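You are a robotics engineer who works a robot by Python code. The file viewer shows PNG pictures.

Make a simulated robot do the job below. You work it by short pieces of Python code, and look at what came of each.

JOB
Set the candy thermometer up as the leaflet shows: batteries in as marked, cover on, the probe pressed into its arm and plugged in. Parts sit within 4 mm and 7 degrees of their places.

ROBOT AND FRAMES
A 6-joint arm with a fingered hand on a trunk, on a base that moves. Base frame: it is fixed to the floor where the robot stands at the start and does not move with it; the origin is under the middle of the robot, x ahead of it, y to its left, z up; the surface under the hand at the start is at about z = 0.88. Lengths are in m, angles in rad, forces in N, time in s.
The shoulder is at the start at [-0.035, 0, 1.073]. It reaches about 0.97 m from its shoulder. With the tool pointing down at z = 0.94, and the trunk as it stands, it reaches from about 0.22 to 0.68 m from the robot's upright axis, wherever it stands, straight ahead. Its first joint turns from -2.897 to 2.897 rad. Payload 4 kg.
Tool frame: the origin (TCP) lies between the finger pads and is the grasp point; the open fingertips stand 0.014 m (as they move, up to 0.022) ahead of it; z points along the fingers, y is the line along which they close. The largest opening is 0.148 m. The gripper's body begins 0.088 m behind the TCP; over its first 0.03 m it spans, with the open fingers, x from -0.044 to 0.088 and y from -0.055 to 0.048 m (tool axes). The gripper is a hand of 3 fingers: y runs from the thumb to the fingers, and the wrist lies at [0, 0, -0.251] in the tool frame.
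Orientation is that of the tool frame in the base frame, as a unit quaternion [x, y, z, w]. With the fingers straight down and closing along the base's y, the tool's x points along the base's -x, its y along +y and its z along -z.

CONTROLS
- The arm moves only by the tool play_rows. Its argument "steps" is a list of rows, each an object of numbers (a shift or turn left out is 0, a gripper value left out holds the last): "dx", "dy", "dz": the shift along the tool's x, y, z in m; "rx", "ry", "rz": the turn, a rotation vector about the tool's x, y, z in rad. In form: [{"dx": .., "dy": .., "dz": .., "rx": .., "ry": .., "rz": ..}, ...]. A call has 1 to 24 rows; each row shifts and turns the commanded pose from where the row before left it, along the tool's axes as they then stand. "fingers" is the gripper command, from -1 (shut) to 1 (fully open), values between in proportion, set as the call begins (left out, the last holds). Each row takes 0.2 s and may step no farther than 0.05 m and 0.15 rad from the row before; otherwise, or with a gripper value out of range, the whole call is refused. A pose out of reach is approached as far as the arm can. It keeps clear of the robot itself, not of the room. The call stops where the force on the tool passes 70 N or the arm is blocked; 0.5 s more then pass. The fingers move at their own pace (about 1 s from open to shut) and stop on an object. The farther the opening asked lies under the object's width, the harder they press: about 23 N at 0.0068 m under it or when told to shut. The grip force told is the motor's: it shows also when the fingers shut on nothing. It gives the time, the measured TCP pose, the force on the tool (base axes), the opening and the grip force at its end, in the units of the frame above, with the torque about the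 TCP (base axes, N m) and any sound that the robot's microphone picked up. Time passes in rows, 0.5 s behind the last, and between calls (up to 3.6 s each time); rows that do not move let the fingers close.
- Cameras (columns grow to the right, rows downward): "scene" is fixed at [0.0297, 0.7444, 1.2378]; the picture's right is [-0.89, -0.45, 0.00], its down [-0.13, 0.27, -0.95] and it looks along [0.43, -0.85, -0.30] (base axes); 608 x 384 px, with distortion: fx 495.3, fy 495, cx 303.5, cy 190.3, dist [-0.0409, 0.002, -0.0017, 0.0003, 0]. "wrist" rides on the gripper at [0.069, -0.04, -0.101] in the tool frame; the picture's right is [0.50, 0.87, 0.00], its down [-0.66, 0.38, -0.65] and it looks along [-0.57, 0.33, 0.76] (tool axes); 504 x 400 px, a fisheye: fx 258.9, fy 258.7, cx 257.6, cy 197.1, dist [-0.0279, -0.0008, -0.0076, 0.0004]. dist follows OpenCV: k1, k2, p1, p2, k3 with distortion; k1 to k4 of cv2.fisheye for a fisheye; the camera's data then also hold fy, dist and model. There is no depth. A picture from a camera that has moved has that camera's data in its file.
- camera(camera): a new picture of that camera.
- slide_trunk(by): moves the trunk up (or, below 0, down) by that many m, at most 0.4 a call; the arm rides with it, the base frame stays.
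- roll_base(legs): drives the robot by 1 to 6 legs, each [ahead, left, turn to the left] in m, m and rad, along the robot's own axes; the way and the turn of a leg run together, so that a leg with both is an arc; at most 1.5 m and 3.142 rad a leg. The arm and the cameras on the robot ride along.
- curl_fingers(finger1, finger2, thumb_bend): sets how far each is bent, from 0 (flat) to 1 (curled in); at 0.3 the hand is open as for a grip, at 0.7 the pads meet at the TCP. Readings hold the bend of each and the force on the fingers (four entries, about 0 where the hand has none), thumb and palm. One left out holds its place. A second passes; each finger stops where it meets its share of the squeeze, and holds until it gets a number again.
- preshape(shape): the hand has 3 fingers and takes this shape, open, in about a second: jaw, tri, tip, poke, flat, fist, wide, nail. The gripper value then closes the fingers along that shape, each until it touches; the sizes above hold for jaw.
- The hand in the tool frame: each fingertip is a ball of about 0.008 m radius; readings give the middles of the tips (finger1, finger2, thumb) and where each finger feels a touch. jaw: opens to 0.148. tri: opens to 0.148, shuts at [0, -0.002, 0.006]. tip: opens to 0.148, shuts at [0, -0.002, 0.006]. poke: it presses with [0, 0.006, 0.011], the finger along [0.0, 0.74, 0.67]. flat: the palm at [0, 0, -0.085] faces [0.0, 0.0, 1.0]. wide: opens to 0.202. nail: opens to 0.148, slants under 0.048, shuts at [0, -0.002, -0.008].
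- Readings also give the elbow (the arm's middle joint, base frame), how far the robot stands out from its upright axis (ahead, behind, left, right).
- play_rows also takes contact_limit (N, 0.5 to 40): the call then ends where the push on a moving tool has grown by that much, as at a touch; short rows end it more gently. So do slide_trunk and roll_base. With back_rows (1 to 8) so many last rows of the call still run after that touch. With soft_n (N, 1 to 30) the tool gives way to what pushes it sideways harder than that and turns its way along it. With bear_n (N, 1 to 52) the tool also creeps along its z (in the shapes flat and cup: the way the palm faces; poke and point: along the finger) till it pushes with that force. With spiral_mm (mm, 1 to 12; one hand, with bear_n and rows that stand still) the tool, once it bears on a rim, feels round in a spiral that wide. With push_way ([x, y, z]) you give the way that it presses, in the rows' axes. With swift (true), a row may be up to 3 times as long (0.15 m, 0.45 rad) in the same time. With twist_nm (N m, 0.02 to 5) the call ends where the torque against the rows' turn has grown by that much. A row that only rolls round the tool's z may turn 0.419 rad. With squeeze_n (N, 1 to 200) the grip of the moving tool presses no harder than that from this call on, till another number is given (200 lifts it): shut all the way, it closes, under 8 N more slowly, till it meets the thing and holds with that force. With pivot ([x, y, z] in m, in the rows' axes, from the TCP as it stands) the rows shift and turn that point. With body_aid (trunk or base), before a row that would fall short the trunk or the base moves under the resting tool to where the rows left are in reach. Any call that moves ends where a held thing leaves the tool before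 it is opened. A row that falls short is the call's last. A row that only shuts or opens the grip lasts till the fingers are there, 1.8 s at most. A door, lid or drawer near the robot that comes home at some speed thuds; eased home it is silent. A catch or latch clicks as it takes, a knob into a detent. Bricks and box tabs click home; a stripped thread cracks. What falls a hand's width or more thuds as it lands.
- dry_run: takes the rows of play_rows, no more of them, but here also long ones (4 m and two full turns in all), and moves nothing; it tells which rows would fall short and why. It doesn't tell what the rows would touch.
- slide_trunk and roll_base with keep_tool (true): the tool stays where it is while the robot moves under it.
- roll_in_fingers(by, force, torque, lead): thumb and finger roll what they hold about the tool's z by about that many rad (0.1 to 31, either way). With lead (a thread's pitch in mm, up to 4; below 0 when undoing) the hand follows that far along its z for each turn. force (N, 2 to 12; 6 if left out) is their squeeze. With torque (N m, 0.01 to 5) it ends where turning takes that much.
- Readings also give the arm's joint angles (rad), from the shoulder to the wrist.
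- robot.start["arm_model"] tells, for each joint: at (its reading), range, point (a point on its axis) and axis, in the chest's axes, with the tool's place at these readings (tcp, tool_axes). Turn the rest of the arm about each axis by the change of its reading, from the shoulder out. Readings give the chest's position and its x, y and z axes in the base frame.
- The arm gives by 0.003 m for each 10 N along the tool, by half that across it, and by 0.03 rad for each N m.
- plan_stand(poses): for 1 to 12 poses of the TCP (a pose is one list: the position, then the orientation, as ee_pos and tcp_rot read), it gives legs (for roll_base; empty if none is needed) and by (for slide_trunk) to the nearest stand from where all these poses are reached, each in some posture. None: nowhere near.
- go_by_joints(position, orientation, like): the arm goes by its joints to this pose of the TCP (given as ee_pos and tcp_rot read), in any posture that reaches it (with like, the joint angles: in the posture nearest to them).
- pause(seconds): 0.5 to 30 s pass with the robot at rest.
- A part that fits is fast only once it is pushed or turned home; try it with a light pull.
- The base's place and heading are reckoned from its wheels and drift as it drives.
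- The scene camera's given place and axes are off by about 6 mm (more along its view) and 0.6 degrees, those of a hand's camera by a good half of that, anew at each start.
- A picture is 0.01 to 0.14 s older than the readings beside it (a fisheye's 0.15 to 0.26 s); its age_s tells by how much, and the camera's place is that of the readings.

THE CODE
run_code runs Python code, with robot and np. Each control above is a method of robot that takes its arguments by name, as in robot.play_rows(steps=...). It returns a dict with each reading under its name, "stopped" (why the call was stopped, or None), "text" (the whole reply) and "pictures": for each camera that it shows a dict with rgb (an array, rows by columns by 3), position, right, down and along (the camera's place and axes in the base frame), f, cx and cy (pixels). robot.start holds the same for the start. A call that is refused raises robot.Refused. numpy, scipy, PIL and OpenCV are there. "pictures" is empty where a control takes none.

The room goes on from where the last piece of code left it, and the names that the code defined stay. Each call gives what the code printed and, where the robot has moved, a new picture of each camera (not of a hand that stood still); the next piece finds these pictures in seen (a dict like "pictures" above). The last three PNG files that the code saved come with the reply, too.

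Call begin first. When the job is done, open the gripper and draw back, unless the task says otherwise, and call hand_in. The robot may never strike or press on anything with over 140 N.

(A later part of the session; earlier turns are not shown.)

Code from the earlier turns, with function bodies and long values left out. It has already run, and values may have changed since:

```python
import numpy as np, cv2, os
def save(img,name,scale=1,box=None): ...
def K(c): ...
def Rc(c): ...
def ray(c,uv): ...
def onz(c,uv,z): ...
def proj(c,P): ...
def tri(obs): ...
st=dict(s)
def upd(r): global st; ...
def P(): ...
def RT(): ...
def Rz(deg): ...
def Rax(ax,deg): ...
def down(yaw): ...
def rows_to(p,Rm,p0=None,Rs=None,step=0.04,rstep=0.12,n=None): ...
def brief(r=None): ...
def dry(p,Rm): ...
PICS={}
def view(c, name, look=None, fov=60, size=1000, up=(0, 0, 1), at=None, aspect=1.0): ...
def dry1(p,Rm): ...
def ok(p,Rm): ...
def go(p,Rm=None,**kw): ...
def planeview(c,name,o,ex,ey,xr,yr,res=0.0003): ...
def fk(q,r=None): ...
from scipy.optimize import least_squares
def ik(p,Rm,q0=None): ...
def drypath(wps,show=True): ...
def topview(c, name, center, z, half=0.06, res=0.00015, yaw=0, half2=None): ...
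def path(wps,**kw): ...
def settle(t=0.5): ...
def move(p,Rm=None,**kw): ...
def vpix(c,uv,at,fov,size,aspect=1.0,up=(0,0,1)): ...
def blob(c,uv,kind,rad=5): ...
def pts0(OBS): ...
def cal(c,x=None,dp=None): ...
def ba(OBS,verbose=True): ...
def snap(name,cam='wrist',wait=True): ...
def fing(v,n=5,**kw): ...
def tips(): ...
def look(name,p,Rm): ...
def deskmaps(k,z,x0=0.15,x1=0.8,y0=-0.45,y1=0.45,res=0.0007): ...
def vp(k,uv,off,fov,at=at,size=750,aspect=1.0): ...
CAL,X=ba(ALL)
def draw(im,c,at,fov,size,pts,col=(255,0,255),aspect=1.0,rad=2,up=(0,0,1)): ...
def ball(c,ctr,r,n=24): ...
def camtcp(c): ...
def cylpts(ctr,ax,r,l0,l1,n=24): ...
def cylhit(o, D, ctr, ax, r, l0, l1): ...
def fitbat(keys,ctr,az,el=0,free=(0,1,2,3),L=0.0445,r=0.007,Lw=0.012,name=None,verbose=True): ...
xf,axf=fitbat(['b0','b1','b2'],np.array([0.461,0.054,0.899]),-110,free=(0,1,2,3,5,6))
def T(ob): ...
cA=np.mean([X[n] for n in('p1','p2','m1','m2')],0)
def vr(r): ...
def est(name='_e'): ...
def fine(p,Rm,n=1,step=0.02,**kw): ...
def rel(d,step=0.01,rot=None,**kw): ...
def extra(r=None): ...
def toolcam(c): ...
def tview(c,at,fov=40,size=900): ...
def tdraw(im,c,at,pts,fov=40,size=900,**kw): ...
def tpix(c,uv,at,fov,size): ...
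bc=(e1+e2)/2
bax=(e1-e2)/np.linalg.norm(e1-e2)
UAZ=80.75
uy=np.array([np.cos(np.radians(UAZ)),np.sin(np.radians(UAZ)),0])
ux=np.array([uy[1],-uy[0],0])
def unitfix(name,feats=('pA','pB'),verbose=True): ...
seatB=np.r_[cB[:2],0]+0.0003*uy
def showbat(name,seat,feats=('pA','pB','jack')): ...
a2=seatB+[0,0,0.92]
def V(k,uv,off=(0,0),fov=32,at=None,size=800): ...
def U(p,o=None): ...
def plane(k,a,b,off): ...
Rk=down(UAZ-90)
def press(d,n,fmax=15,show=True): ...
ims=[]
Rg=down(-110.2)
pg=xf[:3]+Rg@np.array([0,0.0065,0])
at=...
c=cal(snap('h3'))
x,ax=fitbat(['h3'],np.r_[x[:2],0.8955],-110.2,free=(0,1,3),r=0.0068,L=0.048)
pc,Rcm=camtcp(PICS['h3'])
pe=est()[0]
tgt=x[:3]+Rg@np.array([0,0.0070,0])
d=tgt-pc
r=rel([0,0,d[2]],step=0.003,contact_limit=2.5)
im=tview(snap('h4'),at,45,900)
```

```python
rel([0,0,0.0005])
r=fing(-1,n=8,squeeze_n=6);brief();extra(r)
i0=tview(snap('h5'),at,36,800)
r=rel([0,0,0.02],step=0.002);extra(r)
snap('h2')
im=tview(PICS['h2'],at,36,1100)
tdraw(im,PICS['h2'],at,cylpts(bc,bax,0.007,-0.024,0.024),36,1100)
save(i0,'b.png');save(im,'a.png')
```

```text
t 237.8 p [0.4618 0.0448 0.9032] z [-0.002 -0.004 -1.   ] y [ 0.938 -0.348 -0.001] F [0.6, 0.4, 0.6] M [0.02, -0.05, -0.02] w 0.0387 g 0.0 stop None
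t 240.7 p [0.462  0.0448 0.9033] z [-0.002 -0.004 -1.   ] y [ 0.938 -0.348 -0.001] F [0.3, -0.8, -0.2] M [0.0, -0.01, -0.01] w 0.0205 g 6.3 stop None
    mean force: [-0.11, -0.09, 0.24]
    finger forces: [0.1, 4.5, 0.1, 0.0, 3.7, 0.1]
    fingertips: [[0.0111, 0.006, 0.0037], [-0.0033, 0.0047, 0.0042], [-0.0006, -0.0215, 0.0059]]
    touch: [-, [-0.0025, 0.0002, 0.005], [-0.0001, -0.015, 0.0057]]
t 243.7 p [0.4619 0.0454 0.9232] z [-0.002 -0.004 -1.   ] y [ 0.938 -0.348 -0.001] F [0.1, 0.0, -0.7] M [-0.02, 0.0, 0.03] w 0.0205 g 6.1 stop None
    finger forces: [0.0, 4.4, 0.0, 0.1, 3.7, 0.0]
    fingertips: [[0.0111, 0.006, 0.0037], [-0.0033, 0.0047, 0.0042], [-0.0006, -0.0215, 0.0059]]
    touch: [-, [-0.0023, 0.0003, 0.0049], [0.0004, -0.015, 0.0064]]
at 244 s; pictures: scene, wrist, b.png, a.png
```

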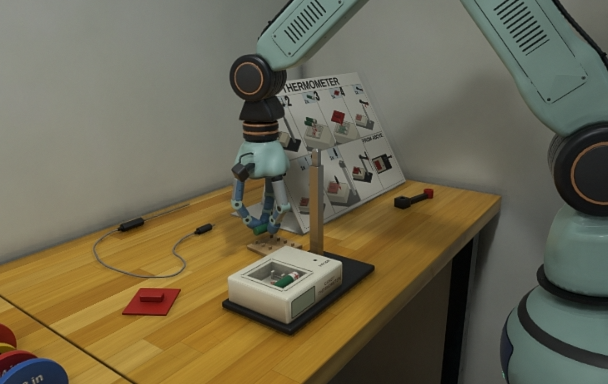

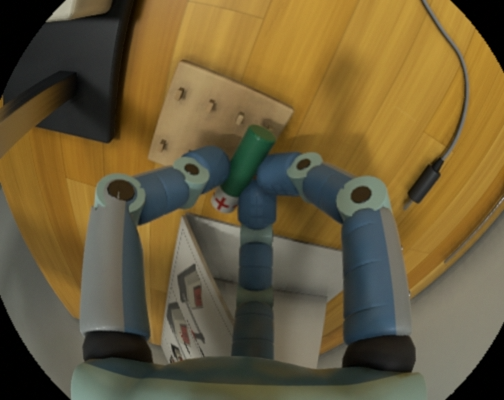

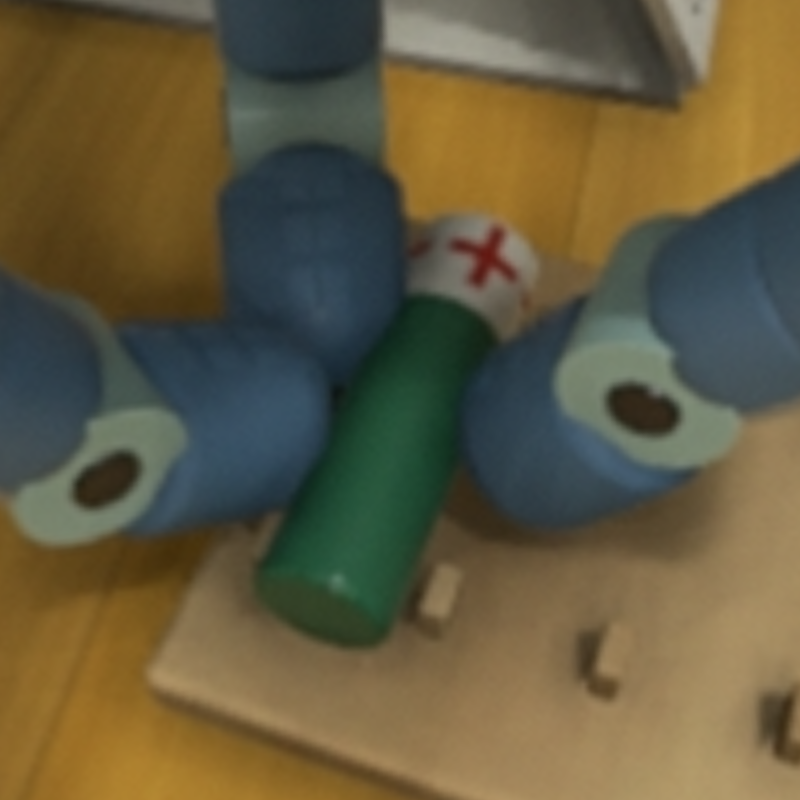

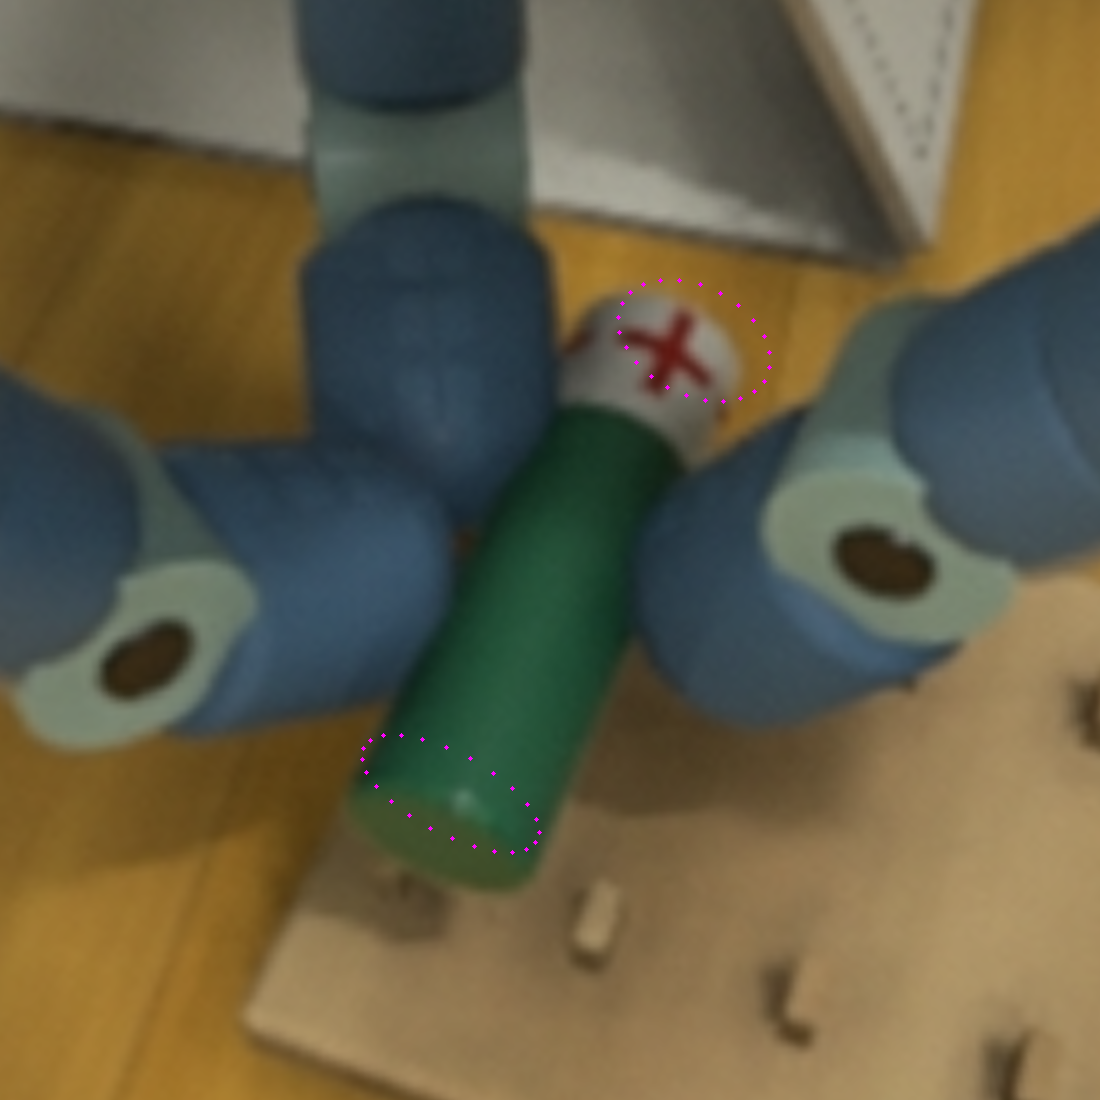

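```python
tc=toolcam(PICS['h2'])
e1=onz(tc,tpix(PICS['h2'],(660,358),at,36,1100),0.0075);e2=onz(tc,tpix(PICS['h2'],(440,838),at,36,1100),0.0075)
print(e1,e2,np.linalg.norm(e1-e2))
bc=(e1+e2)/2;bax=(e1-e2)/np.linalg.norm(e1-e2)
ang=np.degrees(np.arctan2((down(0)@bax)[1],(down(0)@bax)[0]));yawp=(UAZ-180)-ang;print(ang,yawp)
seatA=np.r_[cA[:2],0]+0.0005*uy
Rp=Rax(uy,-8)@down(yawp)
print(Rp@bax,-uy)
path([(P()+[0,0,0.04],RT()),([0.46,0.13,0.99],Rg),([0.43,0.22,0.99],down(yawp)),(seatA+[0,0,0.97]-Rp@bc,Rp)],step=0.03)
fine(seatA+[0,0,0.950]-Rp@bc,Rp)
p,Rt=showbat('h6',seatA,('jack',))
```

```text
[-0.0212 -0.0069  0.0075] [ 0.0267 -0.0094  0.0075] 0.04793587969400285
3.0239044395002987 -102.2739044395003
[-0.1607 -0.987  -0.    ] [-0.1607 -0.987  -0.    ]
t 250.5 p [0.3532 0.2189 0.978 ] z [ 0.142 -0.024 -0.99 ] y [ 0.968 -0.207  0.144] F [0.5, -0.3, 0.5] M [-0.01, 0.0, -0.03] w 0.0206 g 5.8 stop None
est [0.3564 0.2138 0.9581] err [ 0.0012 -0.002  -0.0004] rot err deg [ 0.21 -0.12 -0.27] F [0.1, 0.0, 0.3]
camera shift [ 0.0105  0.0088 -0.0011] res [ 0.9 -1.   5.3  4.4 -1.9]
battery centre [0.3622 0.2278 0.9484] axis [-0.1645 -0.9864 -0.0047] offset in unit axes 0.0118 0.0099
at 252 s; pictures: scene, wrist, a.png
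```

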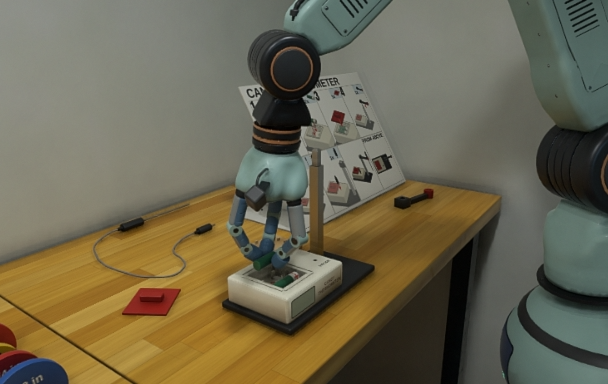

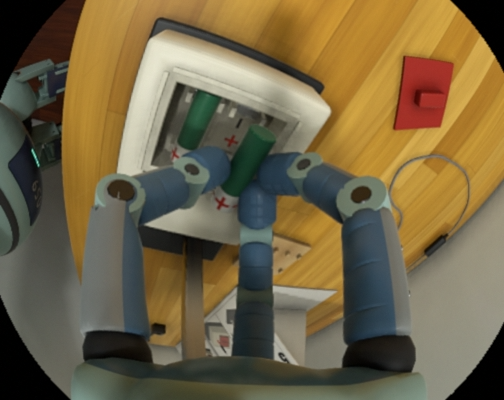

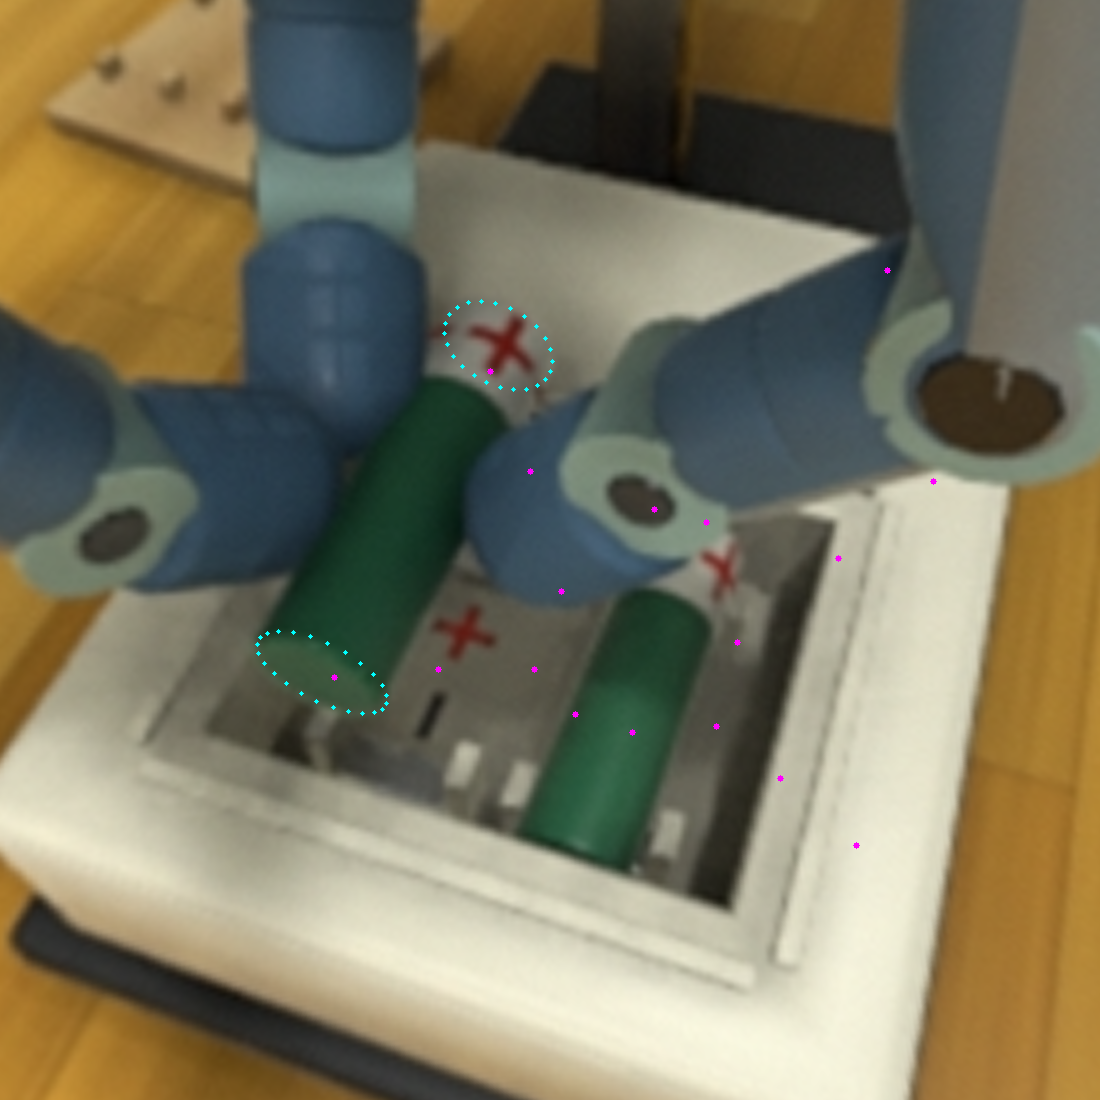

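```python
def unitfix(name,feats=('pA','pB'),verbose=True):
    c=cal(PICS[name]);ob=[]
    for n in feats:
        uv=proj(c,X[n]);b=blob(c,uv,'red' if n[0]=='p' else 'dark',7 if n!='mA' else 6)
        if b is not None and np.linalg.norm(b-uv)<5: ob.append((n,b))
    def f(t): return np.r_[np.concatenate([(proj(c,X[n]-t)-b)/0.4 for n,b in ob]+[[]]),t/np.array([0.002,0.002,0.0006])]
    r=least_squares(f,np.zeros(3),x_scale=0.001)
    if verbose: print('used',[n for n,b in ob],'camera shift',r.x,'res',r.fun.round(1))
    p,Rt=camtcp(PICS[name]);return p+r.x,Rt,r.x
p,Rt=showbat('h6',seatA,('pA','mA'))
e=U(p+Rt@bc,seatA)
rel(-e[0]*ux-e[1]*uy+[0,0,-0.006],step=0.003)
p,Rt=showbat('h7',seatA,('pA','mA'))
```

```text
used ['pA', 'mA'] camera shift [-0.0018  0.0001 -0.0001] res [ 0.2 -0.4 -0.3  0.3 -0.9  0.1 -0.1]
battery centre [0.3499 0.2192 0.9495] axis [-0.1645 -0.9864 -0.0047] offset in unit axes 0.0011 -0.0006
t 253.8 p [0.3541 0.2125 0.9515] z [ 0.141 -0.02  -0.99 ] y [ 0.966 -0.216  0.142] F [-1.1, 0.6, 0.3] M [0.0, -0.01, -0.01] w 0.0206 g 6.3 stop None
used ['pA', 'mA'] camera shift [-0.0006  0.0007 -0.0001] res [ 0.8 -0.3 -0.8  0.2 -0.3  0.3 -0.2]
battery centre [0.3481 0.219  0.9442] axis [-0.1654 -0.9862 -0.0039] offset in unit axes -0.0006 -0.001
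at 254 s; pictures: scene, wrist, a.png
```

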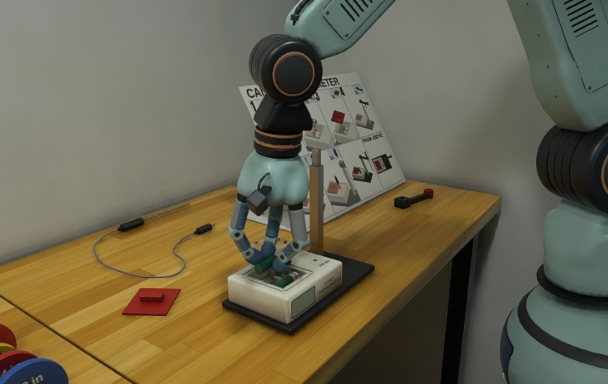

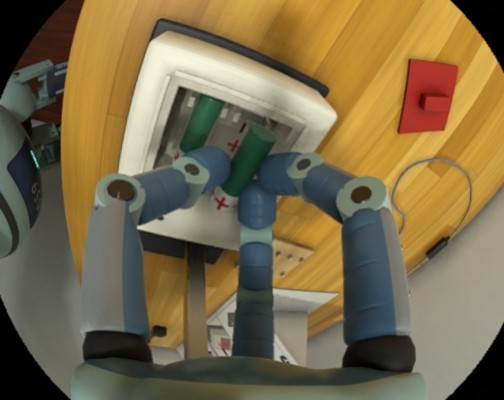

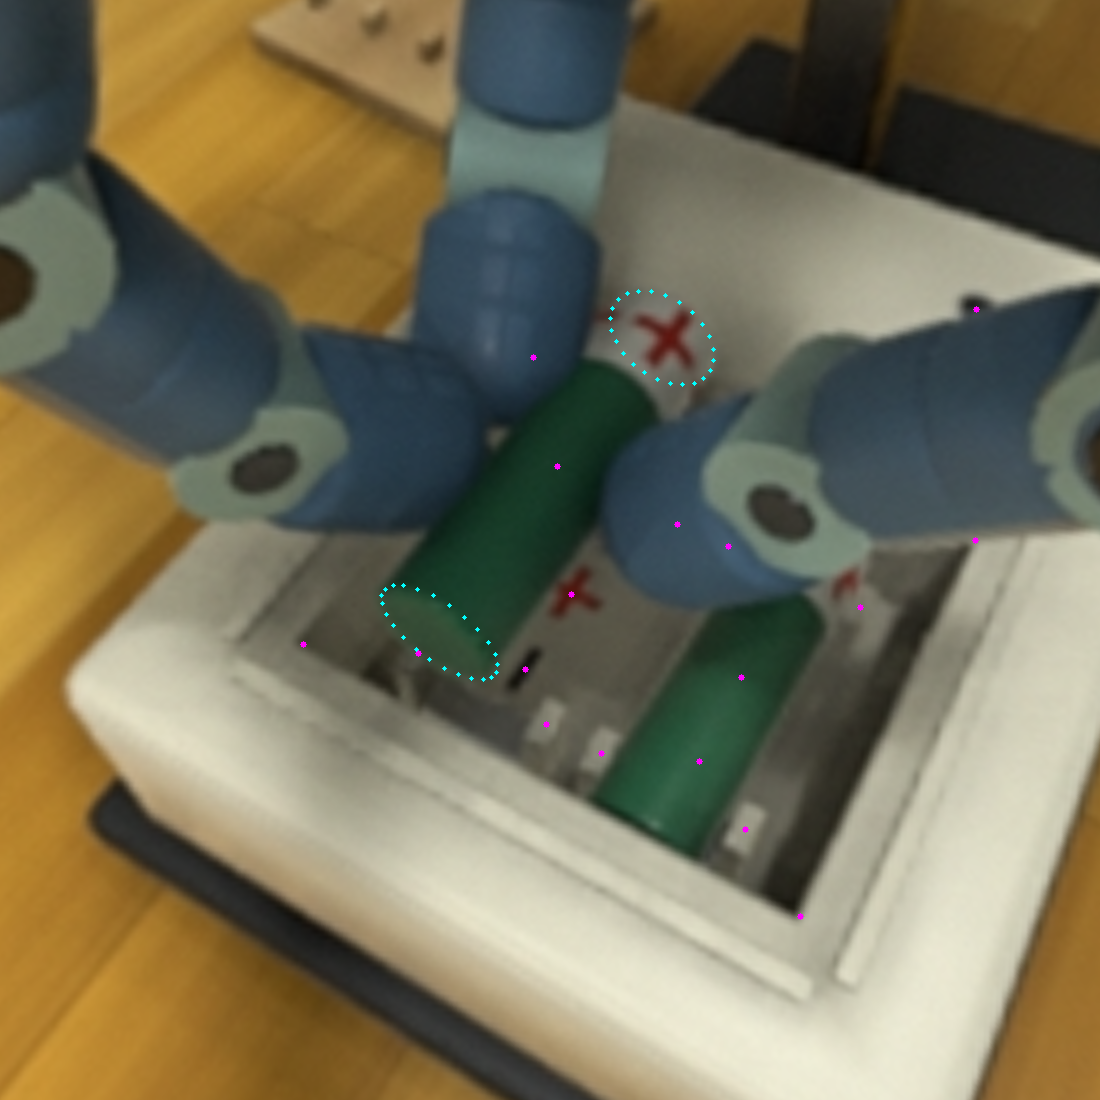

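```python
rel(0.0008*uy+0.0003*ux)
r=rel([0,0,-0.021],step=0.0015,contact_limit=1.8);extra(r)
p,Rt=showbat('h8',seatA,('pA',))
c=snap('sg','scene');save(c['rgb'],'b.png',8,(225,225,335,310))
```

```text
t 254.5 p [0.3542 0.2127 0.9515] z [ 0.14  -0.021 -0.99 ] y [ 0.966 -0.216  0.141] F [0.4, -0.1, -0.3] M [0.0, -0.01, -0.03] w 0.0206 g 6.3 stop None
t 257.1 p [0.3526 0.2132 0.9391] z [ 0.141 -0.02  -0.99 ] y [ 0.966 -0.216  0.142] F [-0.8, 0.7, 0.3] M [0.02, -0.03, -0.03] w 0.0203 g 6.3 stop stopped in row 11: the force on the tool changed by as much as was asked; the commanded pose now lies on the row's line, as far along as the tool got
    finger forces: [0.0, 6.0, 0.0, 0.0, 4.2, 0.0]
    fingertips: [[0.0108, 0.0056, 0.0026], [-0.0033, 0.0047, 0.0042], [-0.0006, -0.0215, 0.0059]]
    touch: [-, [-0.002, 0.0018, 0.0067], [-0.0003, -0.0152, 0.0058]]
    stopped in row 11: the force on the tool changed by as much as was asked; the commanded pose now lies on the row's line, as far along as the tool got
used ['pA'] camera shift [ 0.0022 -0.0024  0.0002] res [ 0.1  0.2  1.1 -1.2  0.3]
battery centre [0.3519 0.2171 0.9313] axis [-0.1636 -0.9865 -0.0044] offset in unit axes 0.0034 -0.0023
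at 258 s; pictures: scene, wrist, a.png, b.png
```

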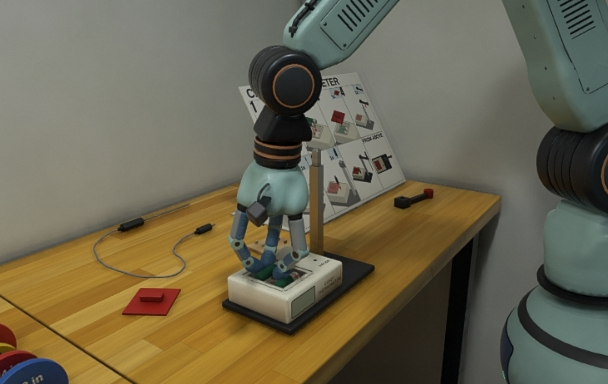

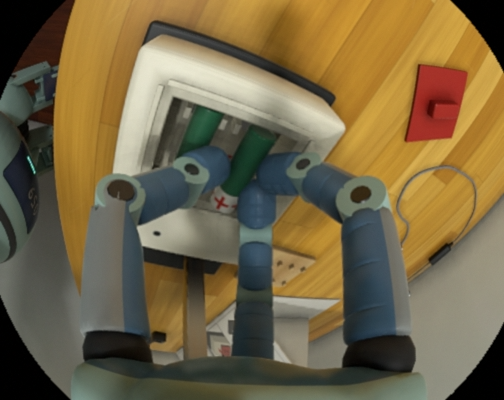

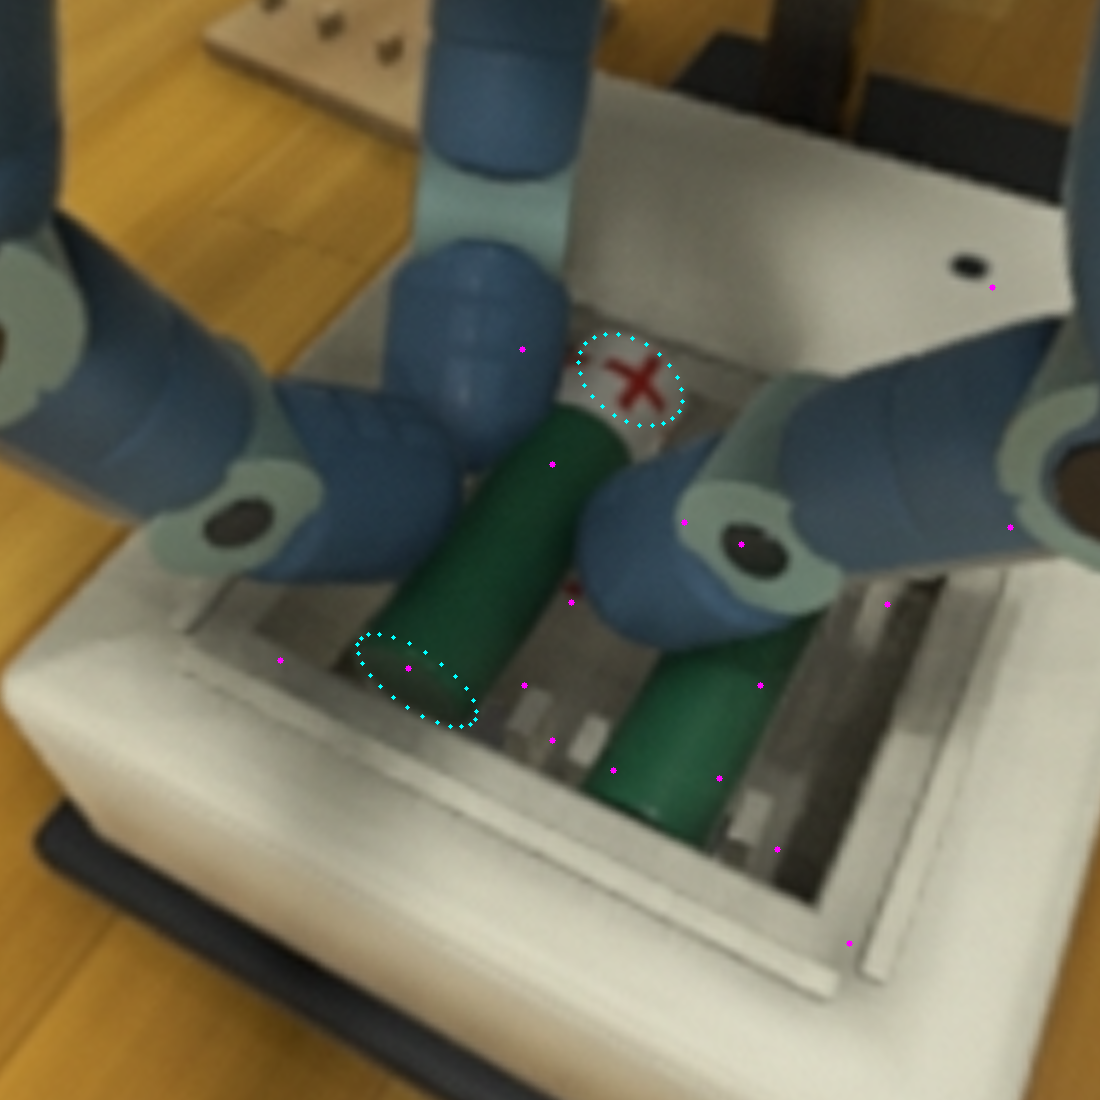

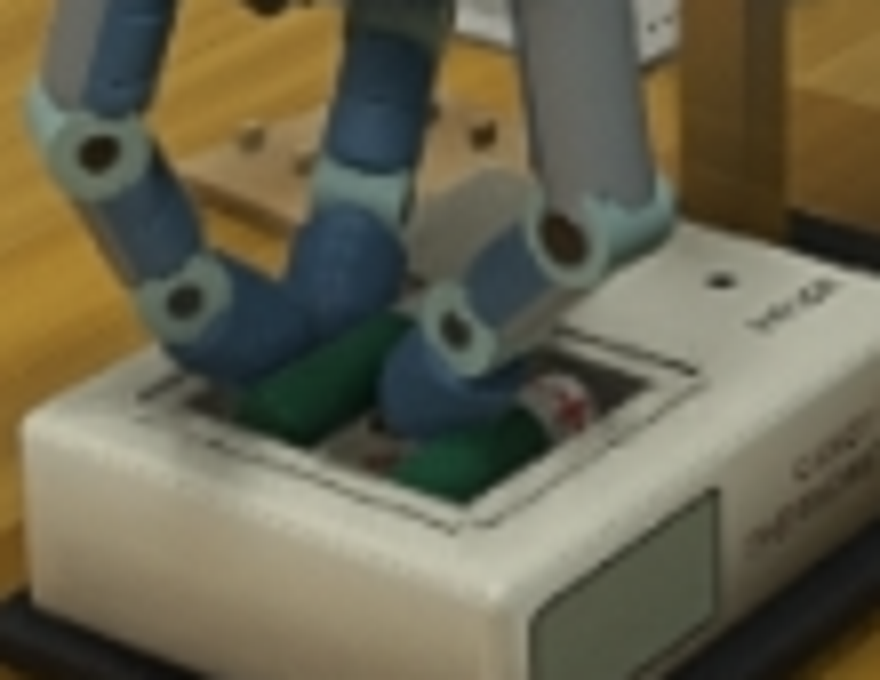

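```python
p,Rt,sh=unitfix('h8',('jack',));e=U(p+Rt@bc,seatA);print(e)
if abs(e[0])<0.002 and abs(e[1])<0.0013:
    r=upd(robot.curl_fingers(thumb_bend=0.615));brief();extra(r);print(st['bend'])
    snap('h9')
    r=rel([0,0,0.03],step=0.003);extra(r)
    c=cal(snap('h10'));a2=seatA+[0,0,0.92]
    i1=view(cal(PICS['h9']),None,at=a2,fov=45,size=800)
    im=view(c,None,at=a2,fov=45,size=800);draw(im,c,a2,45,800,cylpts(seatA+[0,0,0.927],uy,0.007,-0.024,0.024),col=(0,255,255));save(np.hstack([i1,im]),'a.png')
```

```text
used ['jack'] camera shift [-0.0011  0.0005 -0.    ] res [-0.1 -0.1 -0.6  0.2 -0.1]
[-0.0003 -0.0001  0.9311]
t 259.4 p [0.3558 0.2151 0.941 ] z [ 0.141 -0.02  -0.99 ] y [ 0.966 -0.216  0.142] F [1.7, -1.6, 2.9] M [0.01, 0.02, -0.02] w 0.0155 g 4.1 stop None
    mean force: [1.82, -0.4, 1.64]
    finger forces: [0.1, 3.1, 0.1, 0.1, 5.3, 0.0]
    fingertips: [[0.0108, 0.0056, 0.0026], [-0.0026, 0.0026, 0.0047], [-0.0005, -0.0239, 0.0055]]
    touch: [-, [0.0, -0.0006, 0.0032], [-0.0001, -0.0263, 0.0095]]
[0.69, 0.72, 0.61]
t 262.5 p [0.3548 0.2105 0.9689] z [ 0.141 -0.02  -0.99 ] y [ 0.966 -0.216  0.142] F [0.0, 0.1, -0.1] M [-0.02, -0.02, 0.02] w 0.0164 g 0.0 stop None
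    finger forces: [0.1, 0.0, 0.0, 0.0, 0.0, 0.0]
    fingertips: [[0.0108, 0.0056, 0.0026], [-0.0024, 0.0, 0.0017], [0.0005, -0.0242, 0.0054]]
at 263 s; pictures: scene, wrist, a.png
```

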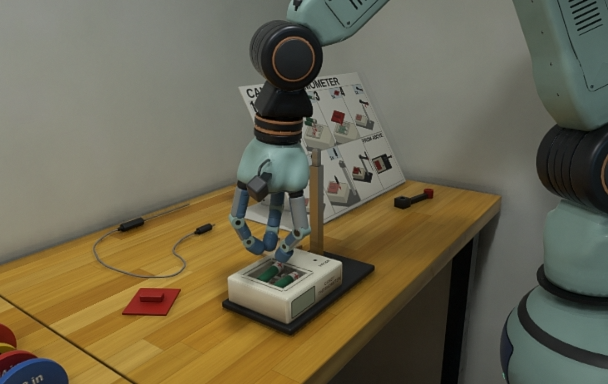

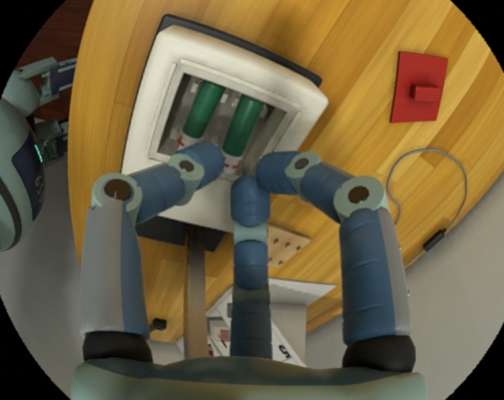

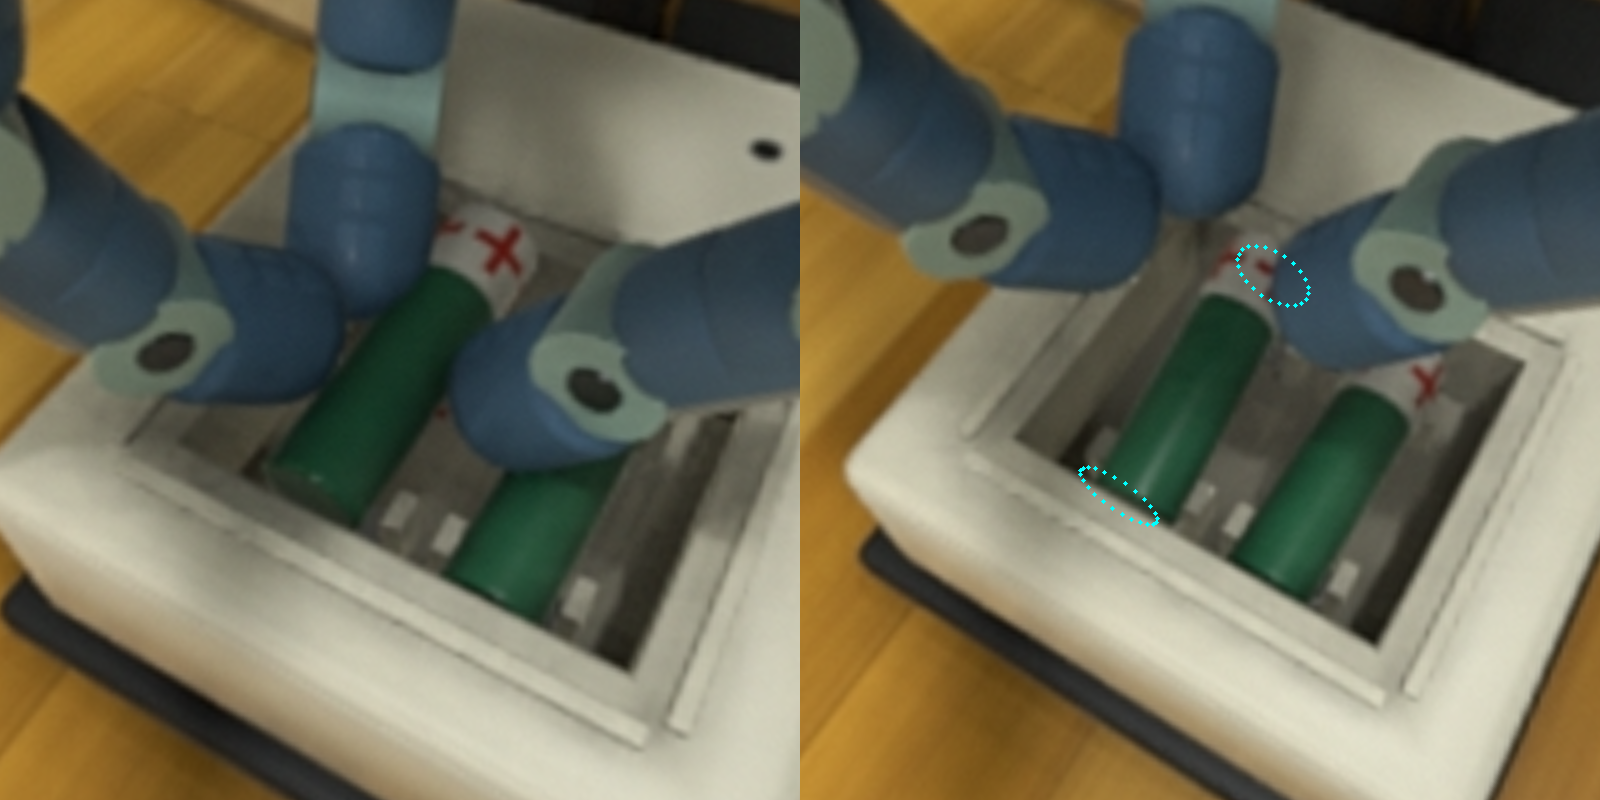

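```python
path([([0.345,0.23,0.985],down(-110))]);fing(0.6)
look('m1',[0.345,0.22,0.975],down(-129))
look('m0',[0.36,0.225,0.975],down(-39))
ims=[]
for k in('m0','m1'):
    c=cal(PICS[k]);im=view(c,None,at=a2,fov=32,size=800);draw(im,c,a2,32,800,cylpts(seatA+[0,0,0.927],uy,0.007,-0.024,0.024),col=(0,255,255),rad=1);ims.append(im)
save(np.hstack(ims),'a.png')
c=snap('sg','scene');save(c['rgb'],'b.png',12,(240,250,320,300))
```

```text
t 264.3 p [0.3442 0.2305 0.9856] z [-0.    -0.003 -1.   ] y [ 0.941 -0.339  0.   ] F [-0.1, 0.4, -0.2] M [-0.01, 0.02, -0.01] w 0.0164 g 0.0 stop None
t 267.8 p [0.3459 0.2218 0.974 ] z [-0.003  0.005 -1.   ] y [ 0.774 -0.634 -0.005] F [-0.5, -0.2, -0.3] M [-0.02, -0.01, 0.0] w 0.1172 g 0.0 stop None
t 271.5 p [0.3608 0.2251 0.9746] z [-0.003 -0.001 -1.   ] y [ 0.633  0.774 -0.003] F [-0.4, -0.3, -0.2] M [0.01, 0.01, -0.01] w 0.1172 g 0.1 stop None
at 272 s; pictures: scene, wrist, a.png, b.png
```

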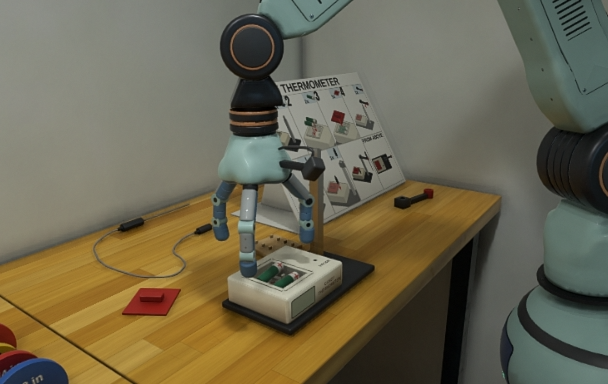

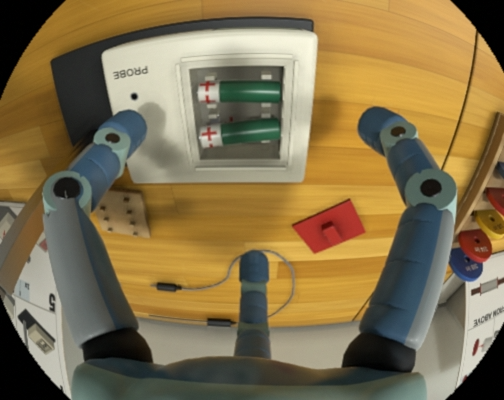

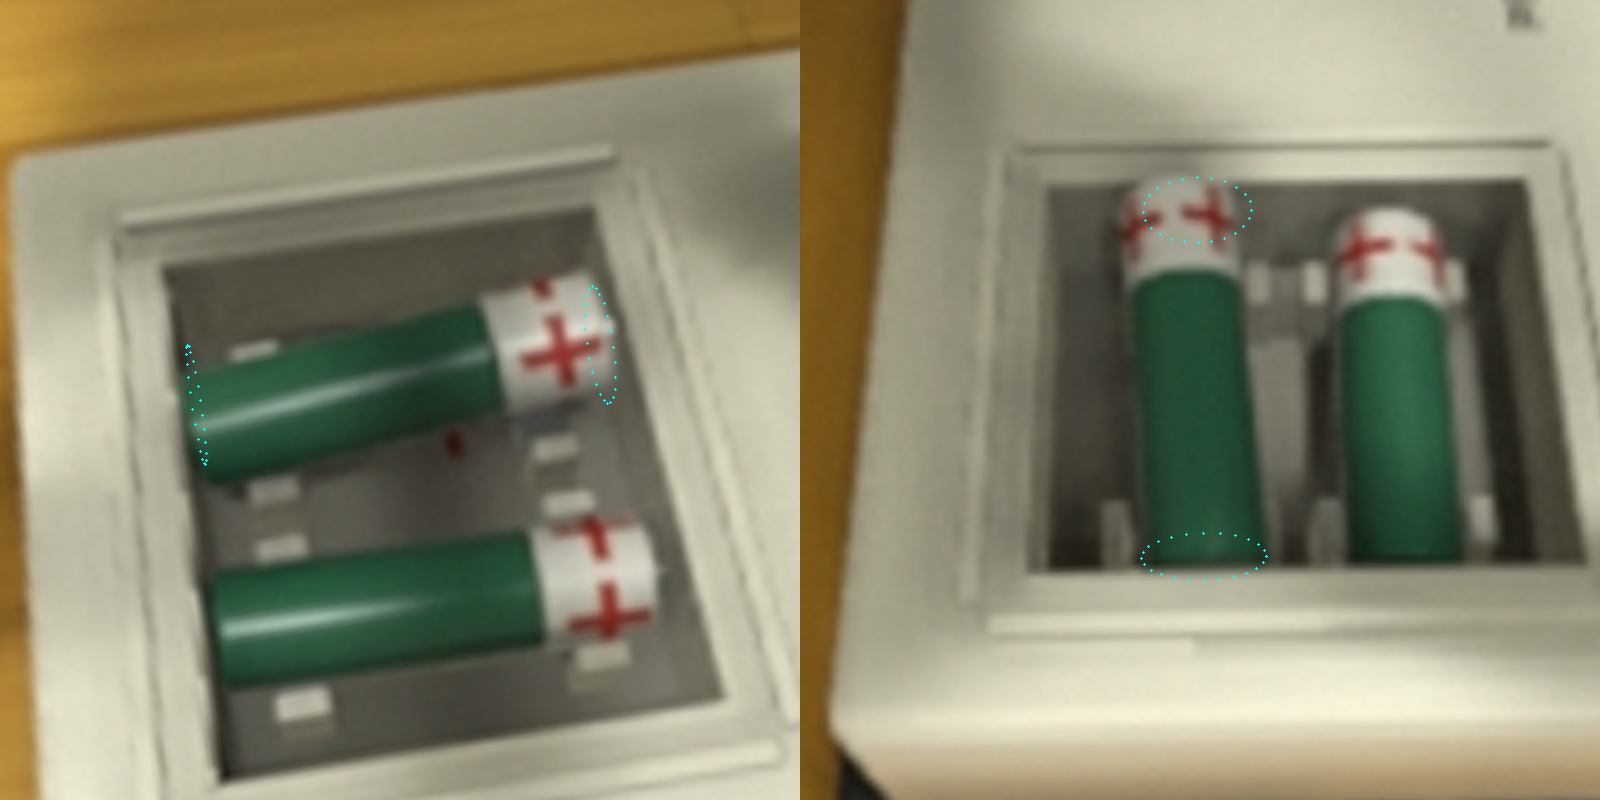

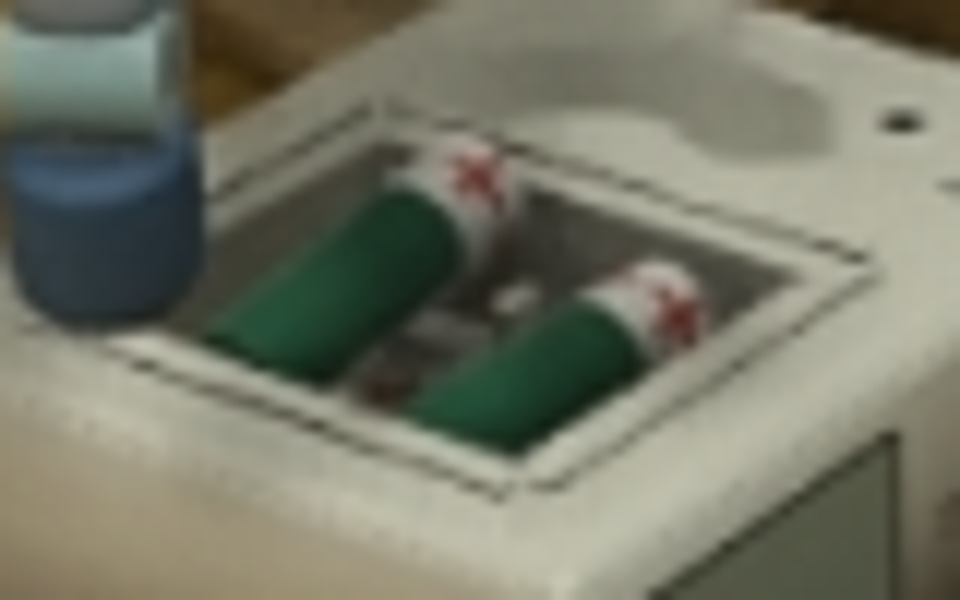

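```python
path([([0.355,0.23,0.985],Rk)])
upd(robot.preshape(shape='poke'))
fine(seatA+[0,0,0.96]-0.004*uy+0.0015*ux-Rk@np.array([0,0.001,0]),Rk)
snap('m2');p,Rt,sh=unitfix('m2',('jack',));print(U(p,seatA))
rel((0.0015-U(p,seatA)[0])*ux)
r=rel([0,0,-0.016],step=0.0015,contact_limit=2.0);extra(r)
r=press([0,0,-0.001],16,15)
c=cal(snap('m4'));i1=view(c,None,at=a2,fov=45,size=800);save(i1,'a.png')
```

```text
t 273.8 p [0.3552 0.2302 0.9839] z [-0.002 -0.006 -1.   ] y [ 0.154  0.988 -0.006] F [0.2, -0.2, 0.1] M [-0.03, 0.01, 0.02] w 0.1172 g 0.1 stop None
est [0.349  0.2146 0.9619] err [-0.0006 -0.0002  0.0019] rot err deg [-0.04 -0.15 -0.11] F [0.0, -0.5, -1.3]
used ['jack'] camera shift [-0.0004 -0.0022  0.    ] res [-0.1 -0.1 -0.2 -1.1  0.1]
[ 0.0012 -0.0057  0.9611]
t 277.5 p [0.349  0.2138 0.9623] z [ 0.004 -0.    -1.   ] y [0.163 0.987 0.   ] F [-0.1, 0.5, -0.8] M [0.0, -0.02, -0.02] w 0.0 g 0.1 stop None
t 280.2 p [0.3494 0.215  0.9494] z [ 0.004 -0.    -1.   ] y [0.163 0.987 0.   ] F [-0.3, 0.2, 0.5] M [-0.01, 0.03, 0.01] w 0.0 g 0.1 stop stopped in row 11: the force on the tool changed by as much as was asked; the commanded pose now lies on the row's line, as far along as the tool got
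    finger forces: [0.1, 0.0, 0.0, 0.1, 0.0, 0.0]
    fingertips: [[0.0167, 0.0086, -0.0324], [-0.0171, 0.0099, -0.0317], [-0.0001, 0.0002, 0.0067]]
    stopped in row 11: the force on the tool changed by as much as was asked; the commanded pose now lies on the row's line, as far along as the tool got
0 [0.3494 0.2149 0.949 ] fk [0.3493 0.2153 0.9499] F [ 0.22 -0.47  1.71] M [0.01, -0.03, -0.01] ff [0.0, 0.0, 0.0, 0.0, 1.8, 0.0] tip [-0.0001, 0.0002, 0.0067] []
1 [0.3481 0.215  0.948 ] fk [0.3488 0.2147 0.9485] F [ 0.41 -0.95  3.04] M [-0.02, -0.01, -0.02] ff [0.0, 0.0, 0.0, 0.1, 3.5, 0.0] tip [0.0004, -0.0001, 0.005] []
2 [0.3478 0.2152 0.9475] fk [0.3485 0.2147 0.948 ] F [ 0.84 -1.32  4.64] M [0.03, 0.01, 0.01] ff [0.1, 0.0, 0.0, 0.0, 4.6, 0.1] tip [0.0004, -0.0001, 0.005] []
3 [0.3505 0.2162 0.9461] fk [0.3489 0.2149 0.9468] F [ 0.03 -1.28  6.45] M [0.01, -0.01, 0.04] ff [0.0, 0.1, 0.0, 0.1, 4.4, 0.1] tip [-0.0008, -0.0002, 0.0056] []
4 [0.3495 0.2156 0.9457] fk [0.3486 0.2151 0.9458] F [ 0.44 -1.05  6.66] M [-0.02, -0.02, -0.01] ff [0.1, 0.0, 0.1, 0.0, 6.8, 0.0] tip [-0.0008, -0.0002, 0.0056] []
5 [0.3493 0.2152 0.9454] fk [0.349  0.2143 0.9458] F [ 0.15 -0.97  7.26] M [0.01, 0.01, 0.0] ff [0.0, 0.0, 0.1, 0.0, 7.3, 0.0] tip [-0.0002, 0.0016, 0.0063] []
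6 [0.349  0.2139 0.9429] fk [0.3495 0.2157 0.9447] F [ 1.44 -1.49  8.36] M [0.0, -0.04, 0.0] ff [0.0, 0.1, 0.0, 0.0, 8.6, 0.0] tip [-0.0007, 0.0009, 0.0057] ['heard: snap']
7 [0.3482 0.2148 0.9423] fk [0.348  0.216  0.9425] F [ 1.81 -1.68  7.92] M [-0.03, -0.03, 0.04] ff [0.0, 0.0, 0.0, 0.1, 8.3, 0.0] tip [0.0005, 0.0001, 0.005] []
8 [0.3494 0.2157 0.9433] fk [0.3491 0.216  0.9429] F [ 2.   -1.95  8.87] M [-0.02, -0.06, 0.0] ff [0.0, 0.0, 0.0, 0.1, 9.9, 0.1] tip [-0.0004, 0.0, 0.0056] []
9 [0.3481 0.2151 0.9435] fk [0.3502 0.2147 0.9428] F [-0.2  -2.61 12.37] M [-0.03, -0.01, 0.02] ff [0.1, 0.0, 0.0, 0.1, 11.9, 0.0] tip [-0.0001, 0.0016, 0.0067] []
10 [0.3483 0.2155 0.9435] fk [0.3498 0.2155 0.9426] F [-0.83 -2.51 13.71] M [0.01, 0.0, 0.0] ff [0.0, 0.0, 0.0, 0.0, 13.5, 0.1] tip [-0.0002, 0.0004, 0.0061] []
11 [0.3482 0.2147 0.943 ] fk [0.3493 0.2145 0.9415] F [-0.35 -1.85 15.03] M [-0.02, 0.01, 0.02] ff [0.0, 0.0, 0.1, 0.0, 15.1, 0.2] tip [-0.0004, 0.0009, 0.005] []
at 289 s; pictures: scene, wrist, a.png
```

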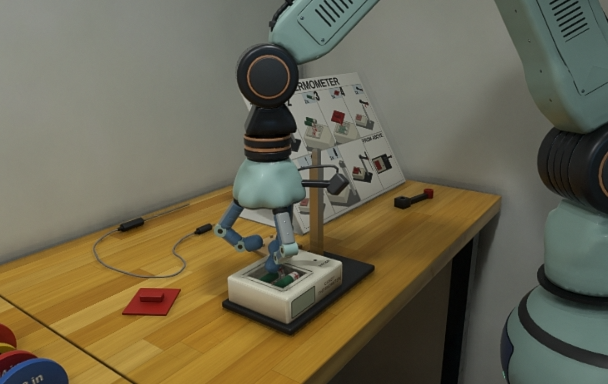

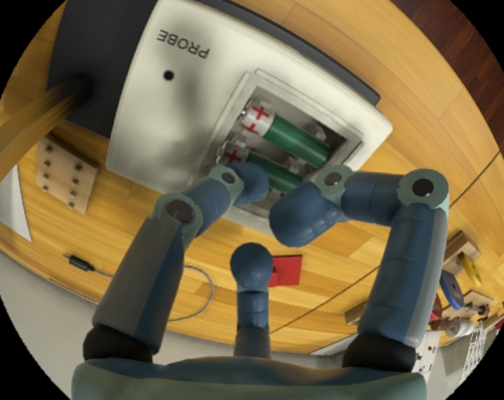

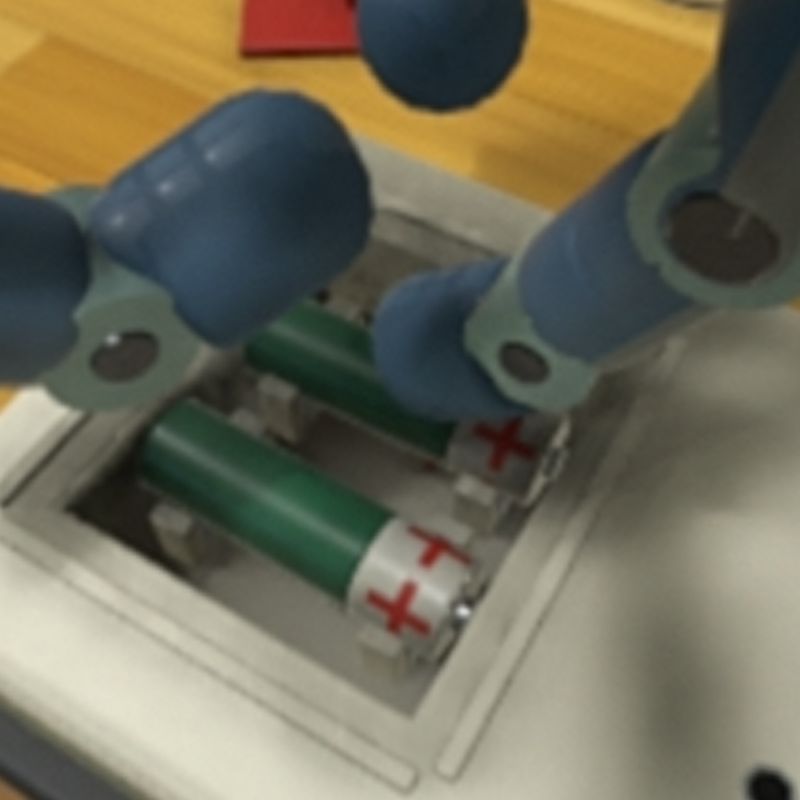

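```python
rel([0,0,0.045],step=0.008)
path([([0.355,0.235,0.985],Rk)])
upd(robot.preshape(shape='jaw'))
look('n0',[0.35,0.222,0.97],down(-39))
look('n1',[0.337,0.21,0.97],down(-129))
ims=[];a2=(seatA+seatB)/2+[0,0,0.92]
for k in('n0','n1'):
    p,Rt,sh=unitfix(k,('jack',))
    c=cal(PICS[k]);c['position']=c['position']+sh;im=view(c,None,at=a2,fov=36,size=800)
    for se in (seatA,seatB): draw(im,c,a2,36,800,cylpts(se+[0,0,0.920],uy,0.007,-0.024,0.024),col=(0,255,255),rad=1)
    ims.append(im)
save(np.hstack(ims),'a.png')
look('c2',[0.50,0.288,0.96],down(-129))
look('c3',[0.50,0.288,0.96],down(0))
ac=[0.502,0.288,0.885]
ims=[view(cal(PICS[k]),None,at=ac,fov=36,size=700) for k in ('c1','c2','c3')]
save(np.hstack(ims),'b.png')
```

```text
t 291.0 p [0.3475 0.2139 0.983 ] z [ 0.004 -0.    -1.   ] y [0.163 0.987 0.   ] F [-0.3, -0.7, -0.2] M [0.03, 0.03, -0.02] w 0.0 g 0.0 stop None
t 292.2 p [0.3531 0.2365 0.9833] z [ 0.004 -0.    -1.   ] y [0.161 0.987 0.   ] F [0.3, -0.9, 0.8] M [-0.01, -0.04, 0.01] w 0.0 g 0.1 stop None
t 295.0 p [0.3517 0.221  0.9706] z [-0.005  0.004 -1.   ] y [ 0.622  0.783 -0.   ] F [-0.3, 0.0, 0.1] M [0.01, 0.0, 0.01] w 0.1475 g 0.1 stop None
t 298.7 p [0.3379 0.2108 0.9703] z [ 0.002  0.001 -1.   ] y [ 0.775 -0.632  0.001] F [0.1, 0.1, 0.4] M [-0.01, -0.01, -0.01] w 0.1475 g 0.2 stop None
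used ['jack'] camera shift [-0.0008  0.0011 -0.0001] res [ 0.1 -0.1 -0.4  0.6 -0.1]
used ['jack'] camera shift [-0.0002  0.0008 -0.0001] res [-0.  -0.1 -0.1  0.4 -0.1]
t 300.6 p [0.5011 0.2879 0.9554] z [ 0.001 -0.002 -1.   ] y [ 0.774 -0.634  0.002] F [0.5, 0.8, -1.0] M [-0.01, 0.0, -0.02] w 0.1475 g 0.1 stop None
t 305.2 p [0.4979 0.2888 0.9636] z [ 0.002  0.006 -1.   ] y [-0.002  1.     0.006] F [0.2, -0.7, -0.1] M [0.0, 0.0, -0.04] w 0.1475 g 0.0 stop None
at 305 s; pictures: scene, wrist, a.png
```

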